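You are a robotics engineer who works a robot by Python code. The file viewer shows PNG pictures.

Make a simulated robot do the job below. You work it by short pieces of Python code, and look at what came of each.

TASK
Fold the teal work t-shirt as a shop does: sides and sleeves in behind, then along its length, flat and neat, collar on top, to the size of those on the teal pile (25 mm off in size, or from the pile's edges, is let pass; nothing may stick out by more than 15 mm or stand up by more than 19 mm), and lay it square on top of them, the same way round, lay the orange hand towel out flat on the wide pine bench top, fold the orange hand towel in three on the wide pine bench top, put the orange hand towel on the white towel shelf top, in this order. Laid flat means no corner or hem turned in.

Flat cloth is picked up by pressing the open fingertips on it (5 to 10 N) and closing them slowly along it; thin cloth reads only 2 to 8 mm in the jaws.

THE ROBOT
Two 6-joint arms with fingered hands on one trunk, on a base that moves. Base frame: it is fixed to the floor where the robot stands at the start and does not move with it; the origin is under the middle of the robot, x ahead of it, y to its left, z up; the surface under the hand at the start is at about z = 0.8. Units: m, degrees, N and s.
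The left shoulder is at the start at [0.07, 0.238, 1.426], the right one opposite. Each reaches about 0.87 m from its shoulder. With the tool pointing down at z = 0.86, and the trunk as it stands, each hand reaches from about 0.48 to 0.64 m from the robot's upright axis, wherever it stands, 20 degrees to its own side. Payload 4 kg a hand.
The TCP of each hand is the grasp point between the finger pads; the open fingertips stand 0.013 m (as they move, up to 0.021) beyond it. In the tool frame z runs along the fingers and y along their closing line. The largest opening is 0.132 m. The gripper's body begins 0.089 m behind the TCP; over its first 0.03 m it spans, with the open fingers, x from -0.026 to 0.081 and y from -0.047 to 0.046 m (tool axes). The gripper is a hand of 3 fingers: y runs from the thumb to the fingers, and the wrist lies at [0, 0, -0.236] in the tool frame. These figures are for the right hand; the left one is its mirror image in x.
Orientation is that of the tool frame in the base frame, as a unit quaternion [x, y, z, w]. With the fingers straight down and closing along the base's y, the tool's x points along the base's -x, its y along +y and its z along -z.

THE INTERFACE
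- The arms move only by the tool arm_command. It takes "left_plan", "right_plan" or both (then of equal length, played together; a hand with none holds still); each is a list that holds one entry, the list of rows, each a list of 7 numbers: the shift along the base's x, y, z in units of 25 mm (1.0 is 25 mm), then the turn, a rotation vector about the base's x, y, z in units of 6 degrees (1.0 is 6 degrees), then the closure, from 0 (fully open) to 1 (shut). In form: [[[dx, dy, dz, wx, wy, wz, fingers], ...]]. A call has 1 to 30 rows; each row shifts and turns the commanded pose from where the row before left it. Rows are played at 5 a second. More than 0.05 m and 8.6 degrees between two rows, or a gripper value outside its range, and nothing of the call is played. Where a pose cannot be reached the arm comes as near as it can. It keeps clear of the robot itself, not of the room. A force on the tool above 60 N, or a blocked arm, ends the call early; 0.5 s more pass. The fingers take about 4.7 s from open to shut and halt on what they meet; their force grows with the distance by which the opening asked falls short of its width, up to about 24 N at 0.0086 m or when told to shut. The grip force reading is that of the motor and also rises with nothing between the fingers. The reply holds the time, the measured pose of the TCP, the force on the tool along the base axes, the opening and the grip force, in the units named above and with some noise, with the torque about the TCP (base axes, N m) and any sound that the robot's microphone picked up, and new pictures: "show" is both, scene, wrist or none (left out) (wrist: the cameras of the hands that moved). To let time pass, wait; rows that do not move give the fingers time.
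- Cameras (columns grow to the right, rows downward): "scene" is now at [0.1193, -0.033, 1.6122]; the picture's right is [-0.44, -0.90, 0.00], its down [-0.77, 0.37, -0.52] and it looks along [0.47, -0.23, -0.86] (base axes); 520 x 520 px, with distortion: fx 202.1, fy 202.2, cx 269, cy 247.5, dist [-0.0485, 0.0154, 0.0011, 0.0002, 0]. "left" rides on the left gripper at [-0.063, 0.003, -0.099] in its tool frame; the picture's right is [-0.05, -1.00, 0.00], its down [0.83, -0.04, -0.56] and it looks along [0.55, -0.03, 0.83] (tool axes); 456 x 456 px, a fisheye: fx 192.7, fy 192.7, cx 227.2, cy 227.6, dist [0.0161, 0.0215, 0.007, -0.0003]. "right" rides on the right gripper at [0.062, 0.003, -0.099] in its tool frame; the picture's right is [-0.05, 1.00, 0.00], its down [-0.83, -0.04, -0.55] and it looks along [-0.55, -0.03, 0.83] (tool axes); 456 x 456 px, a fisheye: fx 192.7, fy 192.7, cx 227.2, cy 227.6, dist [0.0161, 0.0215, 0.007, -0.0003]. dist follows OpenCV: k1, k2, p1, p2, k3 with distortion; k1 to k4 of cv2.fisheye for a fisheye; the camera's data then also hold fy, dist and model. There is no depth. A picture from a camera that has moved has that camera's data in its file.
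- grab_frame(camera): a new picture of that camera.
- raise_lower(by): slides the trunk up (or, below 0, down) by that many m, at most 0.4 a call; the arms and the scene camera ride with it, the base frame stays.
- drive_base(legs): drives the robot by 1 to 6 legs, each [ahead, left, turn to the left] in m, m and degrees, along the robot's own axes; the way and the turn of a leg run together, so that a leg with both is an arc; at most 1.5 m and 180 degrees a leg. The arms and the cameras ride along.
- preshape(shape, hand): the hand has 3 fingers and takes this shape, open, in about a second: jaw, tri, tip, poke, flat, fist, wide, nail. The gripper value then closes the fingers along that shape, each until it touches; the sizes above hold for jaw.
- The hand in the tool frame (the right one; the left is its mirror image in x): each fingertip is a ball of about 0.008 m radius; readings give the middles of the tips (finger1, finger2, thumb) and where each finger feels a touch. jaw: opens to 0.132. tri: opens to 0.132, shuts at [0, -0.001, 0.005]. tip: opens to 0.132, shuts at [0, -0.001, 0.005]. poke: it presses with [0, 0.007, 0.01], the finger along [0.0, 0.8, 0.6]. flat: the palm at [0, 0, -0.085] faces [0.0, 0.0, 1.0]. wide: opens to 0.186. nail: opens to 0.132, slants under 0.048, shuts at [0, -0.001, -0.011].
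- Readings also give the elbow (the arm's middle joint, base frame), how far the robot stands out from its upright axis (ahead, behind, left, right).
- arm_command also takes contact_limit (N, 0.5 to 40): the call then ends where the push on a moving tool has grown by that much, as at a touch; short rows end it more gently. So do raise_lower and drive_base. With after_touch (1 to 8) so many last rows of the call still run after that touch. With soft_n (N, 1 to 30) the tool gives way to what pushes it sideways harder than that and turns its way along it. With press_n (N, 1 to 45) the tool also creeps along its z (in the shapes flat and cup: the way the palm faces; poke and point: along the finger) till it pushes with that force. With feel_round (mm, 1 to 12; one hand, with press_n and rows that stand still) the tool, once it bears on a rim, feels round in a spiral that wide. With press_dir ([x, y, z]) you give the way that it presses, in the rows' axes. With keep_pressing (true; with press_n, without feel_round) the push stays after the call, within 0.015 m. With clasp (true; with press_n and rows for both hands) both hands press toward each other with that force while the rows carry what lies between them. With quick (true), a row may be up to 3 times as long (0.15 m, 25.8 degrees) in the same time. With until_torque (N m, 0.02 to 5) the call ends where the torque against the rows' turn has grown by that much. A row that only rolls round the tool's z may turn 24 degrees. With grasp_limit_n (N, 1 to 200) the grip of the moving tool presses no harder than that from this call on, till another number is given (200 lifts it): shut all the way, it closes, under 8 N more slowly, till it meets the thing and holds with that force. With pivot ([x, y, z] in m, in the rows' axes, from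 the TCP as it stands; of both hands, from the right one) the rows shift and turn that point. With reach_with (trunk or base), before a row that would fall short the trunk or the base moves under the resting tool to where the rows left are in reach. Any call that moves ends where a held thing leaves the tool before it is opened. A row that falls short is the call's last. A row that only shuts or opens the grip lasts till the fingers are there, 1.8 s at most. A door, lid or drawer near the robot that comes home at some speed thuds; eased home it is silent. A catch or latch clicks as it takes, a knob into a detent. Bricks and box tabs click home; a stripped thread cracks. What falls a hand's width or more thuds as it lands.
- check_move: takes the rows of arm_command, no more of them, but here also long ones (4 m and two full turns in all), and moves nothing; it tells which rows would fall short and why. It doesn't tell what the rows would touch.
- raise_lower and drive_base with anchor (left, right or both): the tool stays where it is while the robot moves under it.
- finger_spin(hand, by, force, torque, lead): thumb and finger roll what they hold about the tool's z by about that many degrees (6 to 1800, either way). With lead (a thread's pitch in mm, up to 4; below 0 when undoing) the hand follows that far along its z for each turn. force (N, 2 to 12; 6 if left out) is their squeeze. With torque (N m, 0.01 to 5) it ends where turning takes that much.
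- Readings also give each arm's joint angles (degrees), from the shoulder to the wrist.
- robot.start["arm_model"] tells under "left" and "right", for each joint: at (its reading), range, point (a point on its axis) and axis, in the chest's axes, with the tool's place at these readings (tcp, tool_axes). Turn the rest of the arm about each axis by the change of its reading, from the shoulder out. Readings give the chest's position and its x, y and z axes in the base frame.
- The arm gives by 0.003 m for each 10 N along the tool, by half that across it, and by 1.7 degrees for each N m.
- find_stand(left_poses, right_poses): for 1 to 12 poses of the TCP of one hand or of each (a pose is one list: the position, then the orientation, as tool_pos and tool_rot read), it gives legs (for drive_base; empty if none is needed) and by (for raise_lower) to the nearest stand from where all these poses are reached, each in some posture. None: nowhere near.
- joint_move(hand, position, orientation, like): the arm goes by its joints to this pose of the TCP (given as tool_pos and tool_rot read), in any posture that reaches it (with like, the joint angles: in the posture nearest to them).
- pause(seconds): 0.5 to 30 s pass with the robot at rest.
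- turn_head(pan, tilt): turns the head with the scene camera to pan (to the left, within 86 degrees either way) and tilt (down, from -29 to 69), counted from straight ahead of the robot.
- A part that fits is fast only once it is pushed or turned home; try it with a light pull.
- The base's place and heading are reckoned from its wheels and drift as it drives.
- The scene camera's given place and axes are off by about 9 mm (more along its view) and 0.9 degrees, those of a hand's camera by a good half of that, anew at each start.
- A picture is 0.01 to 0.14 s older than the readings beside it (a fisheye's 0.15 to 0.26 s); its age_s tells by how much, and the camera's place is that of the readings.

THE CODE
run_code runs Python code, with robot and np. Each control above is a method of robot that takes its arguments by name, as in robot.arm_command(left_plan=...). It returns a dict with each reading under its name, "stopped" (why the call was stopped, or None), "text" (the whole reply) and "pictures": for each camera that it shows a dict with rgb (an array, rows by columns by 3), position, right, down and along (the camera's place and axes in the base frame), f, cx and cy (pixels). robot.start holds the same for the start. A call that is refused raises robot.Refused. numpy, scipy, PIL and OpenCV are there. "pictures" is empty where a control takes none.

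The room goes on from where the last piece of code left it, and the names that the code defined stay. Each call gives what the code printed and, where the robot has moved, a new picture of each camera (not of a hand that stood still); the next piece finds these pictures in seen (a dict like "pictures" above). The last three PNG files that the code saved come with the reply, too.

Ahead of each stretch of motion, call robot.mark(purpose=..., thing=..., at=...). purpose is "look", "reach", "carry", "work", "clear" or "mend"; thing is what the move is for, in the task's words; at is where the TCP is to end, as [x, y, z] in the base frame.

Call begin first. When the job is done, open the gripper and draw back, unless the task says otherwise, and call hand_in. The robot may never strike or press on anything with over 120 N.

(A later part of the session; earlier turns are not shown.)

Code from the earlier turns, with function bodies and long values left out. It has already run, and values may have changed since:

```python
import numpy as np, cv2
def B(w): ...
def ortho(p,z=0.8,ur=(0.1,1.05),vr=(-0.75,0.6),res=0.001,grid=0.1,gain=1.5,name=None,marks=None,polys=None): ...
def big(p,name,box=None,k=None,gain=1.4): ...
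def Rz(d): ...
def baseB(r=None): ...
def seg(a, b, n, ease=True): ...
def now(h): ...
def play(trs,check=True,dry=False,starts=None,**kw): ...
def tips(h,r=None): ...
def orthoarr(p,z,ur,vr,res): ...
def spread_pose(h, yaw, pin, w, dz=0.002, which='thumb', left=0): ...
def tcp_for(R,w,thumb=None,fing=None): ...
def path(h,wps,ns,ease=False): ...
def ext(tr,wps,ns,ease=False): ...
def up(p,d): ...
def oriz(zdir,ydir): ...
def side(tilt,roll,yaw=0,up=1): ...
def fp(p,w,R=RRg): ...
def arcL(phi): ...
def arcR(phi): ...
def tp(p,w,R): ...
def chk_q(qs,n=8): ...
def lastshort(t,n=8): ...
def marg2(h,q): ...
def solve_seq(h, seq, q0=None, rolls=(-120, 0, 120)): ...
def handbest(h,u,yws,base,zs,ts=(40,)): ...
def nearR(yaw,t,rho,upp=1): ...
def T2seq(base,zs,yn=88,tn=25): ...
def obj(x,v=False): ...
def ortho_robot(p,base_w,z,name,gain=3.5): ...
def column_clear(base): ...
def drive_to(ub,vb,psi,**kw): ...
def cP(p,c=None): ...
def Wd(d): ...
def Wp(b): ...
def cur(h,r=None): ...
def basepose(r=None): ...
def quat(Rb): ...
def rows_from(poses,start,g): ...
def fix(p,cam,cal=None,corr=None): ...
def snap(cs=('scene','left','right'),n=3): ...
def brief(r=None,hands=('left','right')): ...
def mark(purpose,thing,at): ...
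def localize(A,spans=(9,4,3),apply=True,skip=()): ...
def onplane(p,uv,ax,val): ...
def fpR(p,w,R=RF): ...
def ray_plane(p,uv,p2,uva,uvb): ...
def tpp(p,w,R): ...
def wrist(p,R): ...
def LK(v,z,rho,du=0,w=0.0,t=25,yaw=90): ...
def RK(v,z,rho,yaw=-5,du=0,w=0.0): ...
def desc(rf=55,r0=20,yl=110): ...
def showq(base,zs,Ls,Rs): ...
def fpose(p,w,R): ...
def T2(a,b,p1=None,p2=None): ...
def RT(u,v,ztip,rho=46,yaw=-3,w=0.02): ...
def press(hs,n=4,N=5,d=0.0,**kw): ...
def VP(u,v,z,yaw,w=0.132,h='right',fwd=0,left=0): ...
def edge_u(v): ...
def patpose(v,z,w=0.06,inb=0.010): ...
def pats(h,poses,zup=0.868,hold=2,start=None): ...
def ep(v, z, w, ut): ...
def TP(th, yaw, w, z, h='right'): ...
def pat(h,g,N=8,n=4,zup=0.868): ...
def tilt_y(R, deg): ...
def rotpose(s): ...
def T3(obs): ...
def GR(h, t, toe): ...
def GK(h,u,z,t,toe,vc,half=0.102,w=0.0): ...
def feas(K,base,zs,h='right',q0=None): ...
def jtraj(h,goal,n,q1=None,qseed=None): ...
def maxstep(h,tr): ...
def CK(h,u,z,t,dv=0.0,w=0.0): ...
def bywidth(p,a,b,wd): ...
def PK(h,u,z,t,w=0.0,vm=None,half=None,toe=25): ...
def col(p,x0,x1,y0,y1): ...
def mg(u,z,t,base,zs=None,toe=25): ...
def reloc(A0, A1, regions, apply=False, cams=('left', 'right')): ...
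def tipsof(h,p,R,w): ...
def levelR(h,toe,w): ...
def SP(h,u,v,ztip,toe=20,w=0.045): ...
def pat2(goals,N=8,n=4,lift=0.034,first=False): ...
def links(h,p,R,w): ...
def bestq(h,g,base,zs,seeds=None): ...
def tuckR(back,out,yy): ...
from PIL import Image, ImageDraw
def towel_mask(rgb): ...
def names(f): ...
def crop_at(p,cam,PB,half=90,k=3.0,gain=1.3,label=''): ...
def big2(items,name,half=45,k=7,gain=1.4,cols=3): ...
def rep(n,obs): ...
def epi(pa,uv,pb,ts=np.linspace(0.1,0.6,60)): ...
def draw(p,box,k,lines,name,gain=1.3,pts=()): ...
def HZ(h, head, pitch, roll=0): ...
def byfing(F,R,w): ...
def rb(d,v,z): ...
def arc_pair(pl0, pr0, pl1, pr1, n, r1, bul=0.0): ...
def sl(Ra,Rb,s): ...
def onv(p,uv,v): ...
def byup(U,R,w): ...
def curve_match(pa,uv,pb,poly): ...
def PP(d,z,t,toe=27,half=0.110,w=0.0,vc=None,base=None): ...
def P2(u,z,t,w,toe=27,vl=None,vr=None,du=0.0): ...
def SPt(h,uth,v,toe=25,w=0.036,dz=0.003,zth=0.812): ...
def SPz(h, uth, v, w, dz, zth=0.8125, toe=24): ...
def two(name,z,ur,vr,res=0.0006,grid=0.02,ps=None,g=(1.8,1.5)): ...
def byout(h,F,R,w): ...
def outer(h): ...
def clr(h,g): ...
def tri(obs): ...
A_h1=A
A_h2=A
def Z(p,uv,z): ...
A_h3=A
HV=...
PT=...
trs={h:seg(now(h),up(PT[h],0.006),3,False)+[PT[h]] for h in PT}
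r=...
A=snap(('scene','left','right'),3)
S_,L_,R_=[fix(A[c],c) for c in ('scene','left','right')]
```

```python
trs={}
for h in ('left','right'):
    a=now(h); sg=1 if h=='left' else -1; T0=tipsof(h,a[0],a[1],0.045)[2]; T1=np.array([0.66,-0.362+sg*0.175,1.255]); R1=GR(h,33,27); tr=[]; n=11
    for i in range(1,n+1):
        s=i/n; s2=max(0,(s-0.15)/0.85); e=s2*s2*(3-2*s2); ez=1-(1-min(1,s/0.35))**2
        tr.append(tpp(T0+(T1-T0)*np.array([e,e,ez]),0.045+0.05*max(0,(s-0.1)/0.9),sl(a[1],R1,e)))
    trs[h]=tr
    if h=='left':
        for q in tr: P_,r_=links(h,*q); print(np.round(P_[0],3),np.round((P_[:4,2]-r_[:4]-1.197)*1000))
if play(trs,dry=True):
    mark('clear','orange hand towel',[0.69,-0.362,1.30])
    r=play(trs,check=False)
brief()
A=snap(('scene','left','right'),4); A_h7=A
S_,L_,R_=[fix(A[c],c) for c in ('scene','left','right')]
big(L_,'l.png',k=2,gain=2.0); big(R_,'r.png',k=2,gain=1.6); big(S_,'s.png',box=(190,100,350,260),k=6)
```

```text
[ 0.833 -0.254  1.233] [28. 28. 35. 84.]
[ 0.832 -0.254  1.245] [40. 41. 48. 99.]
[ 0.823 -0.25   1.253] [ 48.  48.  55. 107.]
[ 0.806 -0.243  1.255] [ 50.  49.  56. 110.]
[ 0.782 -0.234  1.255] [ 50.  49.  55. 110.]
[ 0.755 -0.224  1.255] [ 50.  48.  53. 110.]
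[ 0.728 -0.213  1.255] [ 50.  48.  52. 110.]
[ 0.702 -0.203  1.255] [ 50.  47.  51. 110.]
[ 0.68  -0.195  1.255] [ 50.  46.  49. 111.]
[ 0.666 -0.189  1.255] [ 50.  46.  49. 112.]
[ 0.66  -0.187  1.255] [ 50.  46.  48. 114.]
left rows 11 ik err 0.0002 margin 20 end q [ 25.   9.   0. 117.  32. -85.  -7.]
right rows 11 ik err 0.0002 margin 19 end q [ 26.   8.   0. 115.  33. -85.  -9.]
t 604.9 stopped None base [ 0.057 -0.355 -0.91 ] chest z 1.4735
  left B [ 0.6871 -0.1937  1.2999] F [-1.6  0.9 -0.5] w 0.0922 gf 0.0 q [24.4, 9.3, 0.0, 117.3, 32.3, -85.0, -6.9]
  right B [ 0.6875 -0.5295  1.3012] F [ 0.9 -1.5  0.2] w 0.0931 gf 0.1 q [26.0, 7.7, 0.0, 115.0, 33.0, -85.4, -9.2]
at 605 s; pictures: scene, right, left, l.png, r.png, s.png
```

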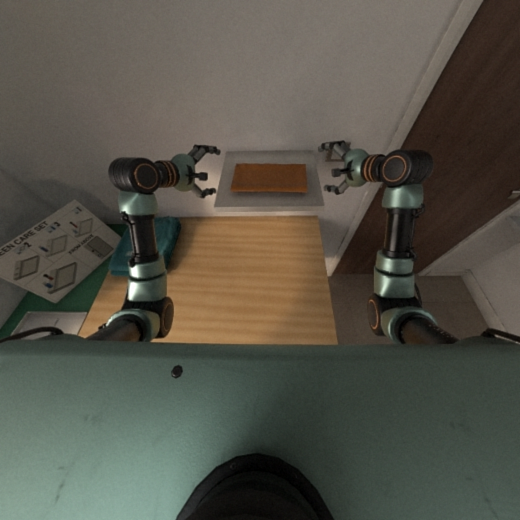

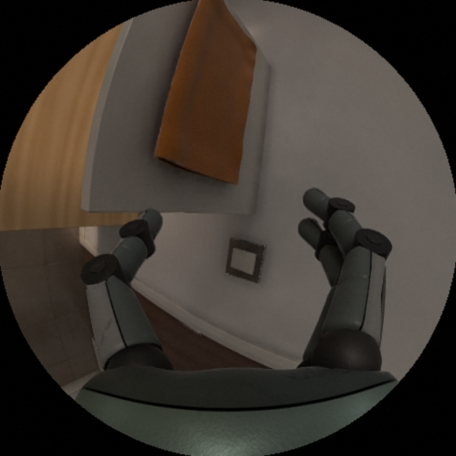

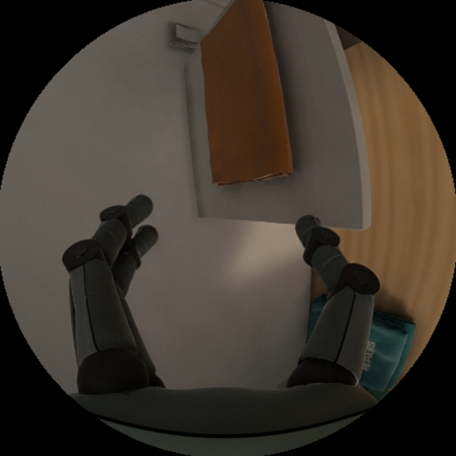

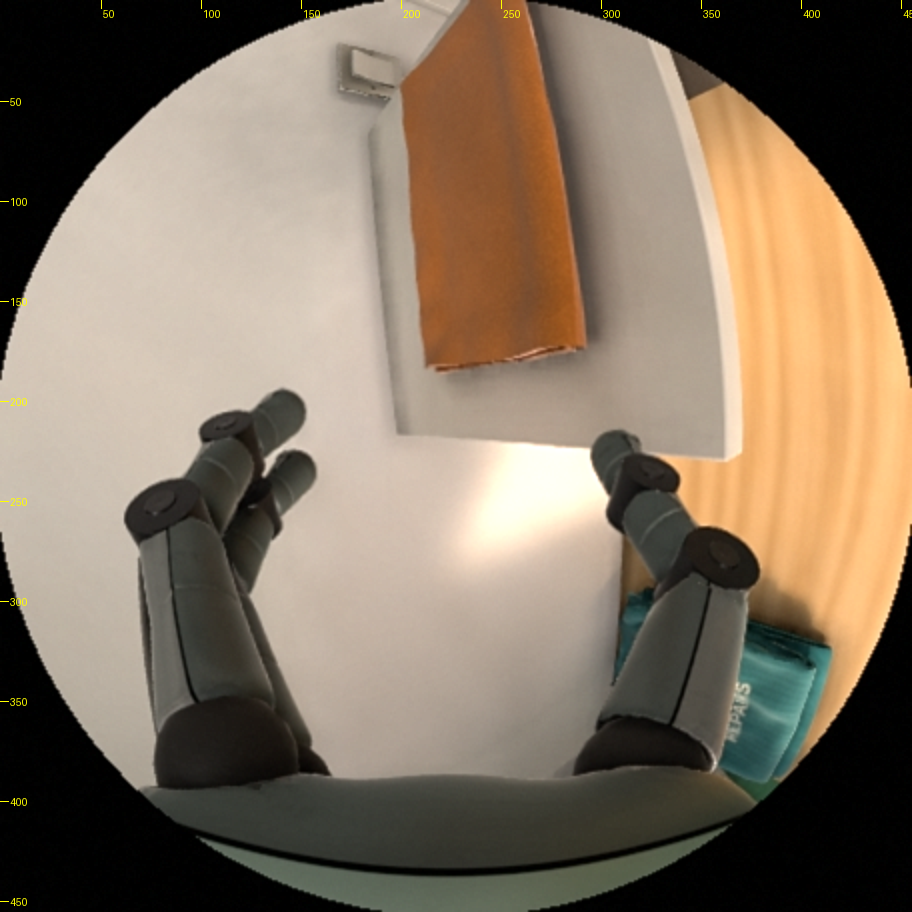

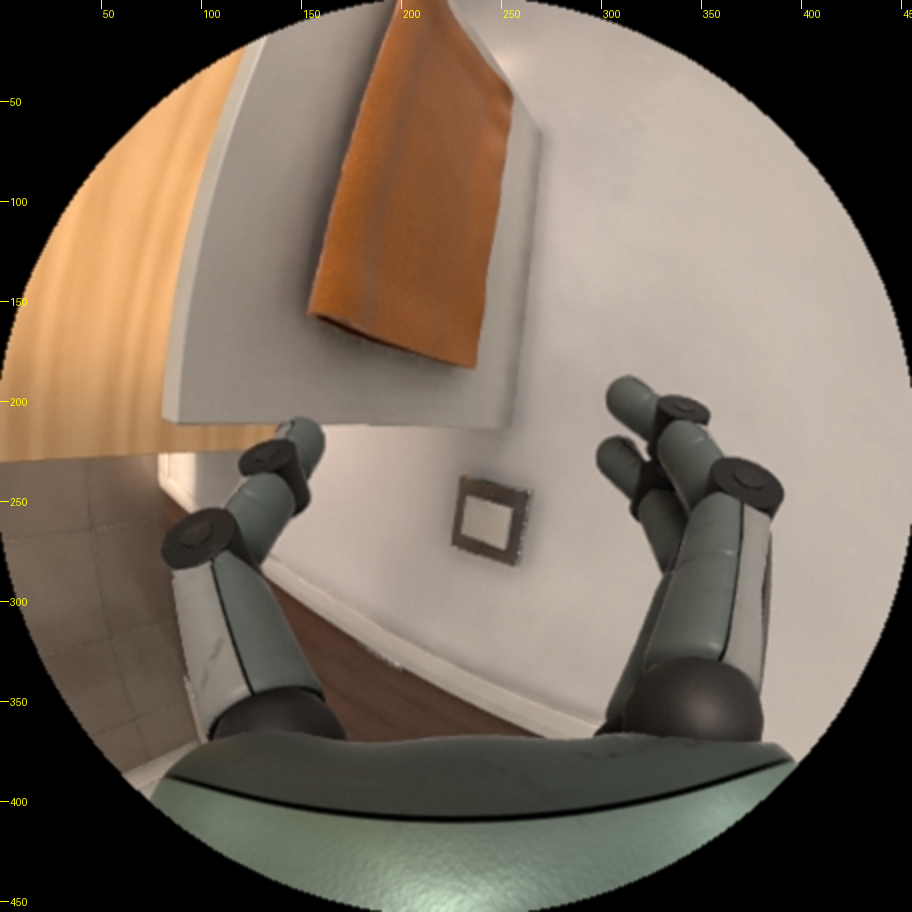

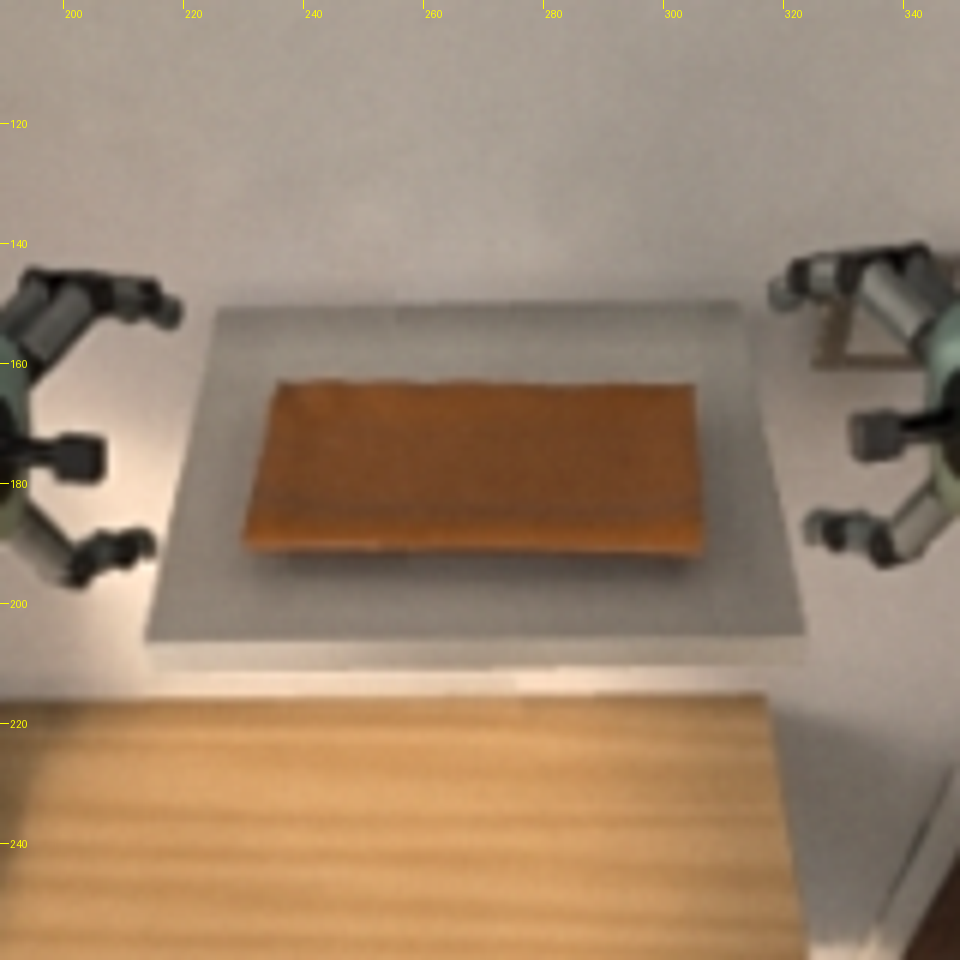

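```python
print('far L',T3([(L_,(212,183)),(R_,(255.5,46))]),'far R',T3([(L_,(200,41)),(R_,(237.5,183.5))]))
print('near L',T3([(L_,(292,173)),(S_,(230,191.3))]),'near R',T3([(R_,(153.5,157)),(S_,(306.7,192))]))
print('shelf back corners',T3([(L_,(198,216)),(R_,(269,65))]),T3([(L_,(185,66)),(R_,(253,213.5))]))
mark('clear','orange hand towel',[0.44,-0.362,1.30])
bb=baseB()
r=drive_to(bb[0]-0.25,bb[1],bb[2])
brief()
A=snap(('scene','left','right'),5); A_h8=A
S_,L_,R_=[fix(A[c],c) for c in ('scene','left','right')]
big(L_,'l.png',k=2,gain=1.7); big(S_,'s.png',box=(20,80,400,330),k=3)
```

```text
far L (array([ 0.8376, -0.2353,  1.222 ]), array([0.4, 0.4])) far R (array([ 0.8291, -0.494 ,  1.2204]), array([1.1, 1.1]))
near L (array([ 0.705 , -0.227 ,  1.2071]), array([0.2, 0.2])) near R (array([ 0.6951, -0.4842,  1.2043]), array([1., 1.]))
shelf back corners (array([ 0.954 , -0.1826,  1.1993]), array([1.5, 1.5])) (array([ 0.9548, -0.5418,  1.1944]), array([0.3, 0.3]))
leg [-0.25  -0.004  0.   ]
None [-0.198 -0.355 -1.31 ]
t 607.3 stopped None base [-0.198 -0.355 -1.31 ] chest z 1.4735
  left B [ 0.4328 -0.1966  1.3011] F [-1.7  0.1 -0.3] w 0.0925 gf 0.0 q [24.5, 9.1, 0.0, 117.2, 32.2, -85.2, -6.9]
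  right B [ 0.4317 -0.5318  1.3016] F [ 1.2 -1.5  0.4] w 0.0931 gf 0.1 q [25.8, 7.8, 0.0, 115.1, 33.1, -85.1, -9.3]
at 607 s; pictures: scene, right, left, l.png, s.png
```

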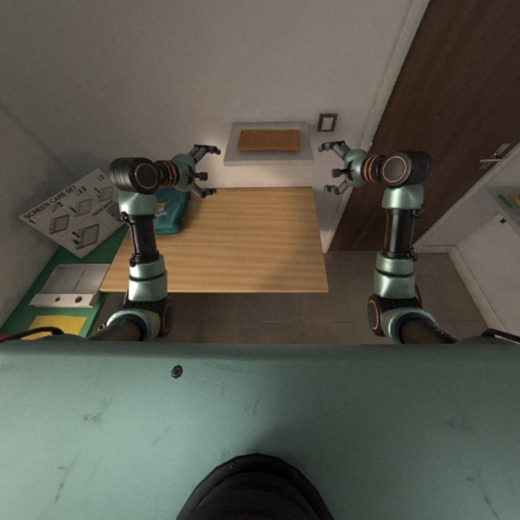

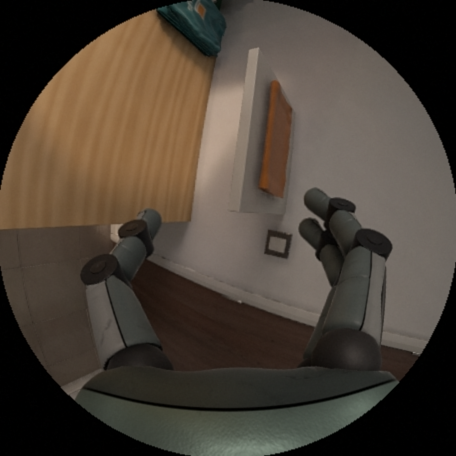

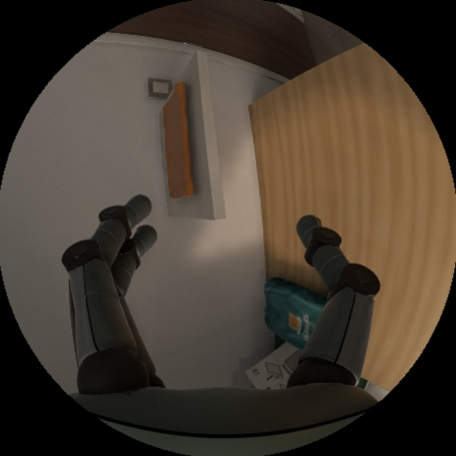

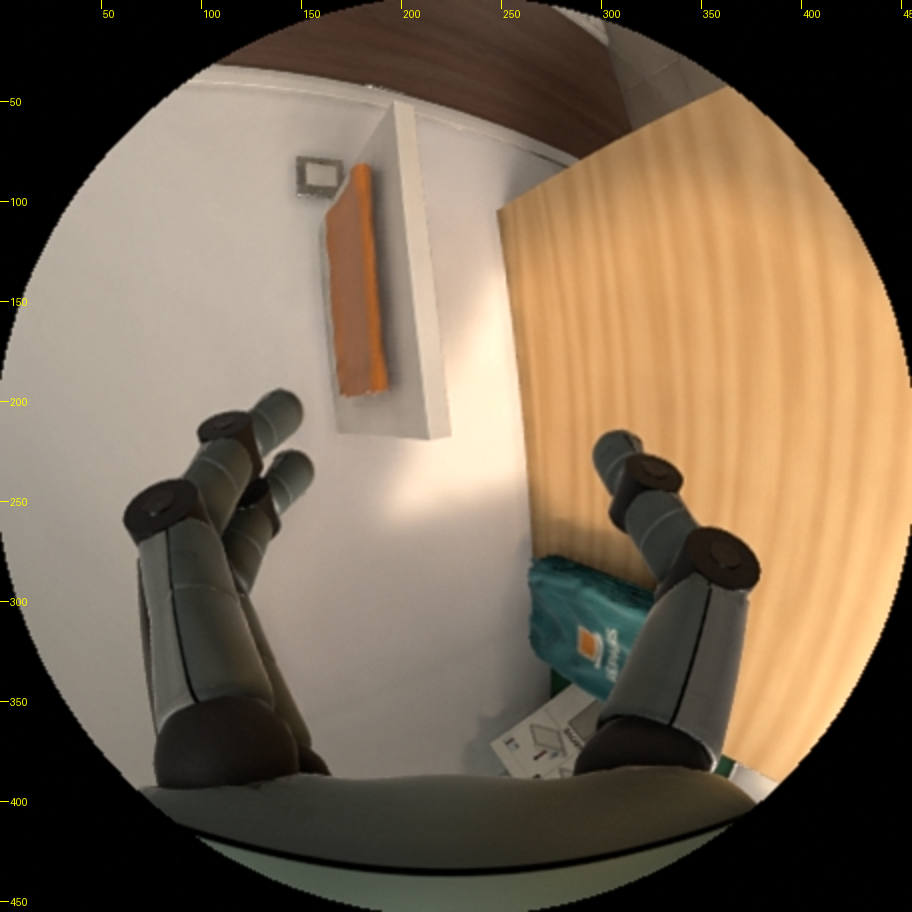

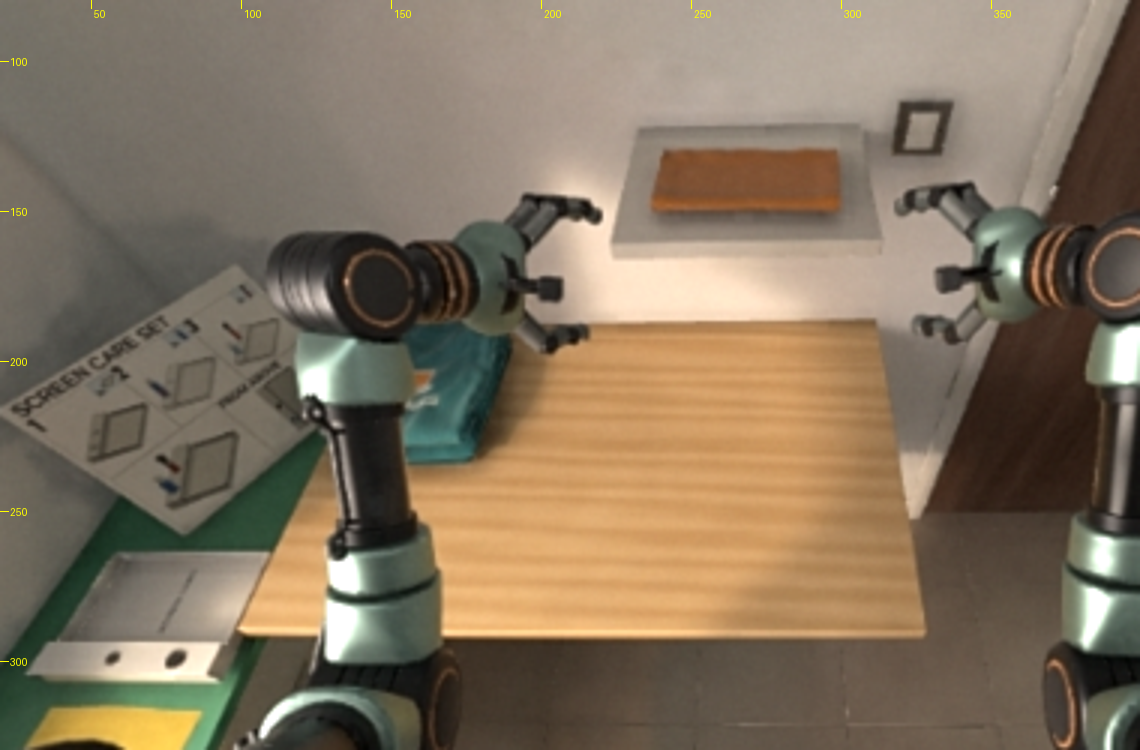

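```python
La=fix(A_h2['left'],'left'); Lb=fix(A_h1['left'],'left'); Sa=fix(A_h3['scene'],'scene')
ims=[]
for p,z in ((La,0.855),(Lb,0.855),(Sa,0.855)):
    ortho(p,z=z,ur=(0.50,1.0),vr=(0.08,0.50),res=0.0008,grid=0.05,gain=2.4,name='_t.png'); ims.append(np.array(Image.open('_t.png').convert('RGB'))); print(np.round(B(np.array(p['position'])),3))
Image.fromarray(np.hstack(ims)).save('t.png')
big(La,'l.png',box=(335,295,435,400),k=9,gain=2.6)
big(Lb,'l2.png',box=(195,245,305,345),k=9,gain=2.4)
```

```text
[ 0.751 -0.279  1.435]
[0.373 0.003 1.281]
[ 0.181 -0.36   1.672]
at 607 s; pictures: t.png, l.png, l2.png
```

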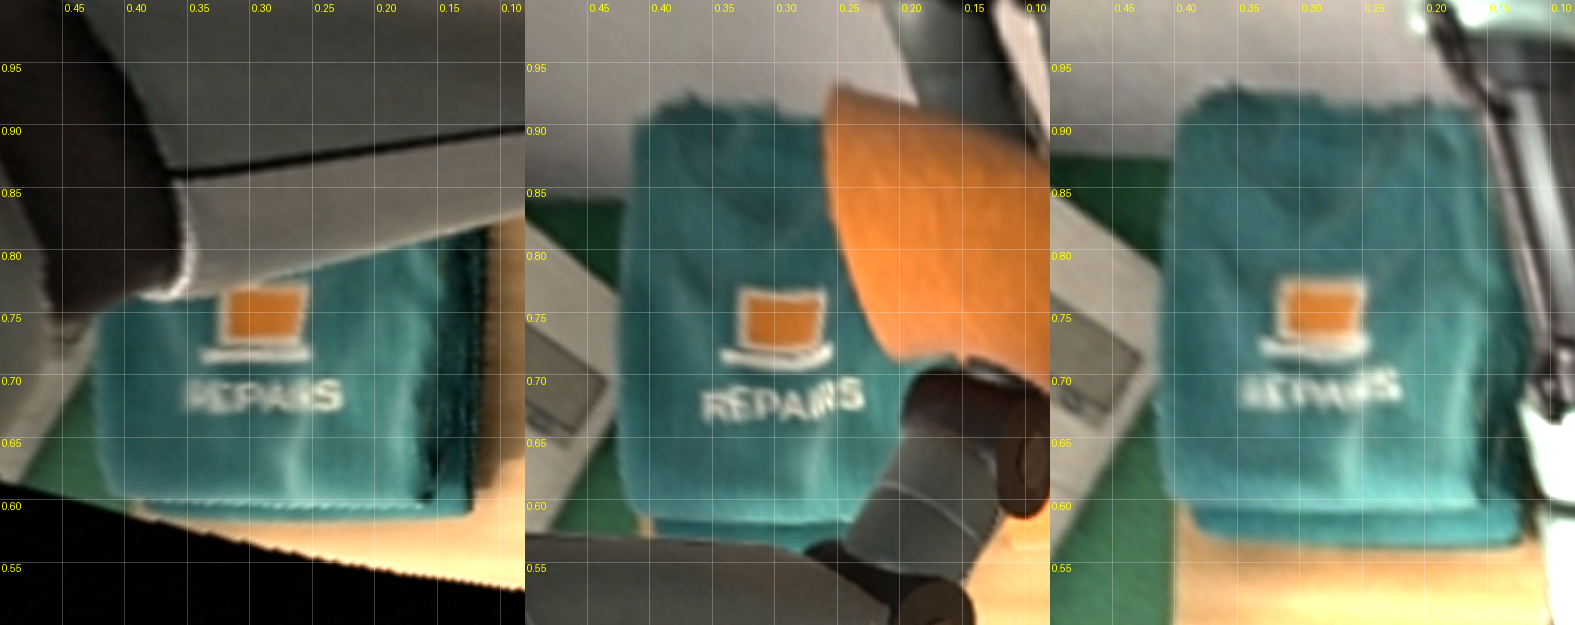

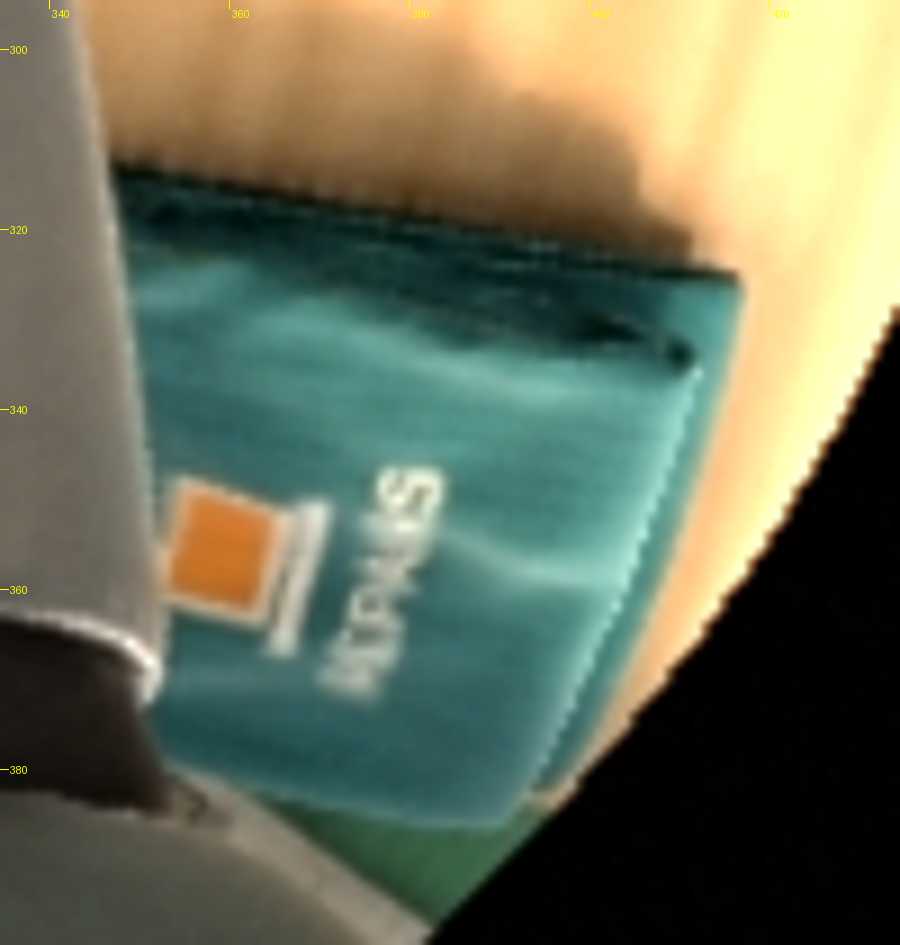

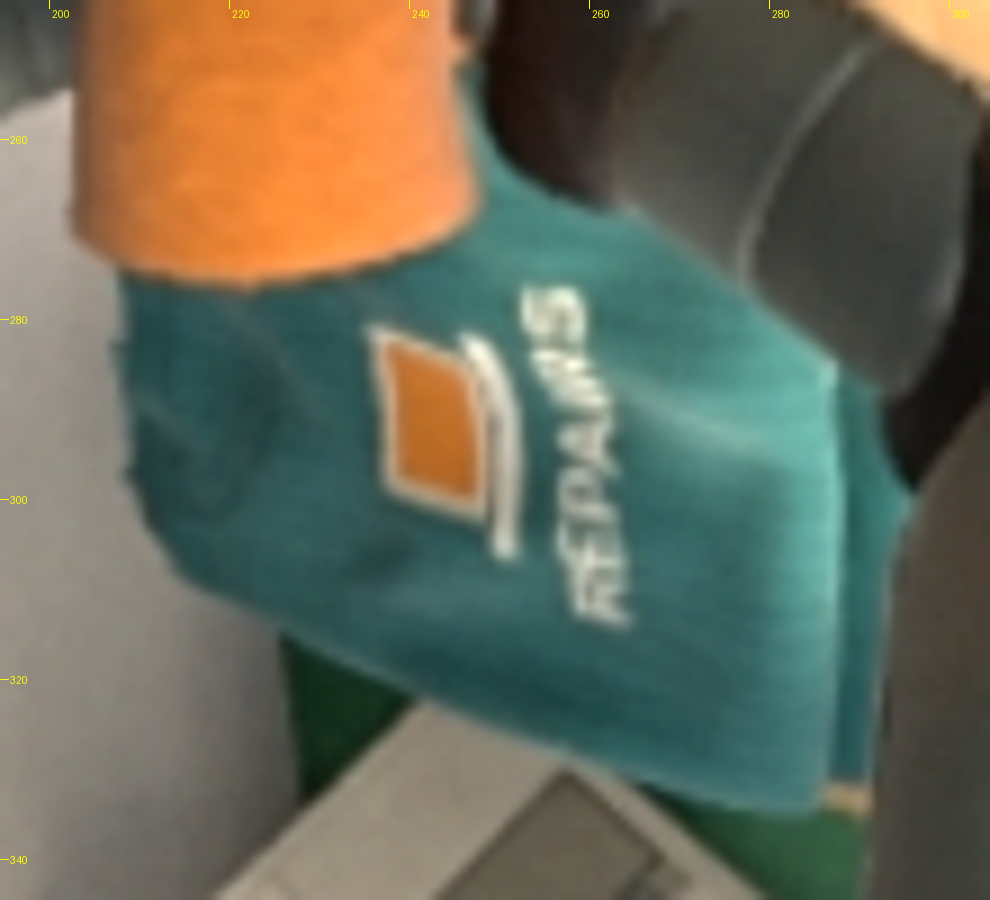

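Request:
hand_in()

```text
Handed in.
```

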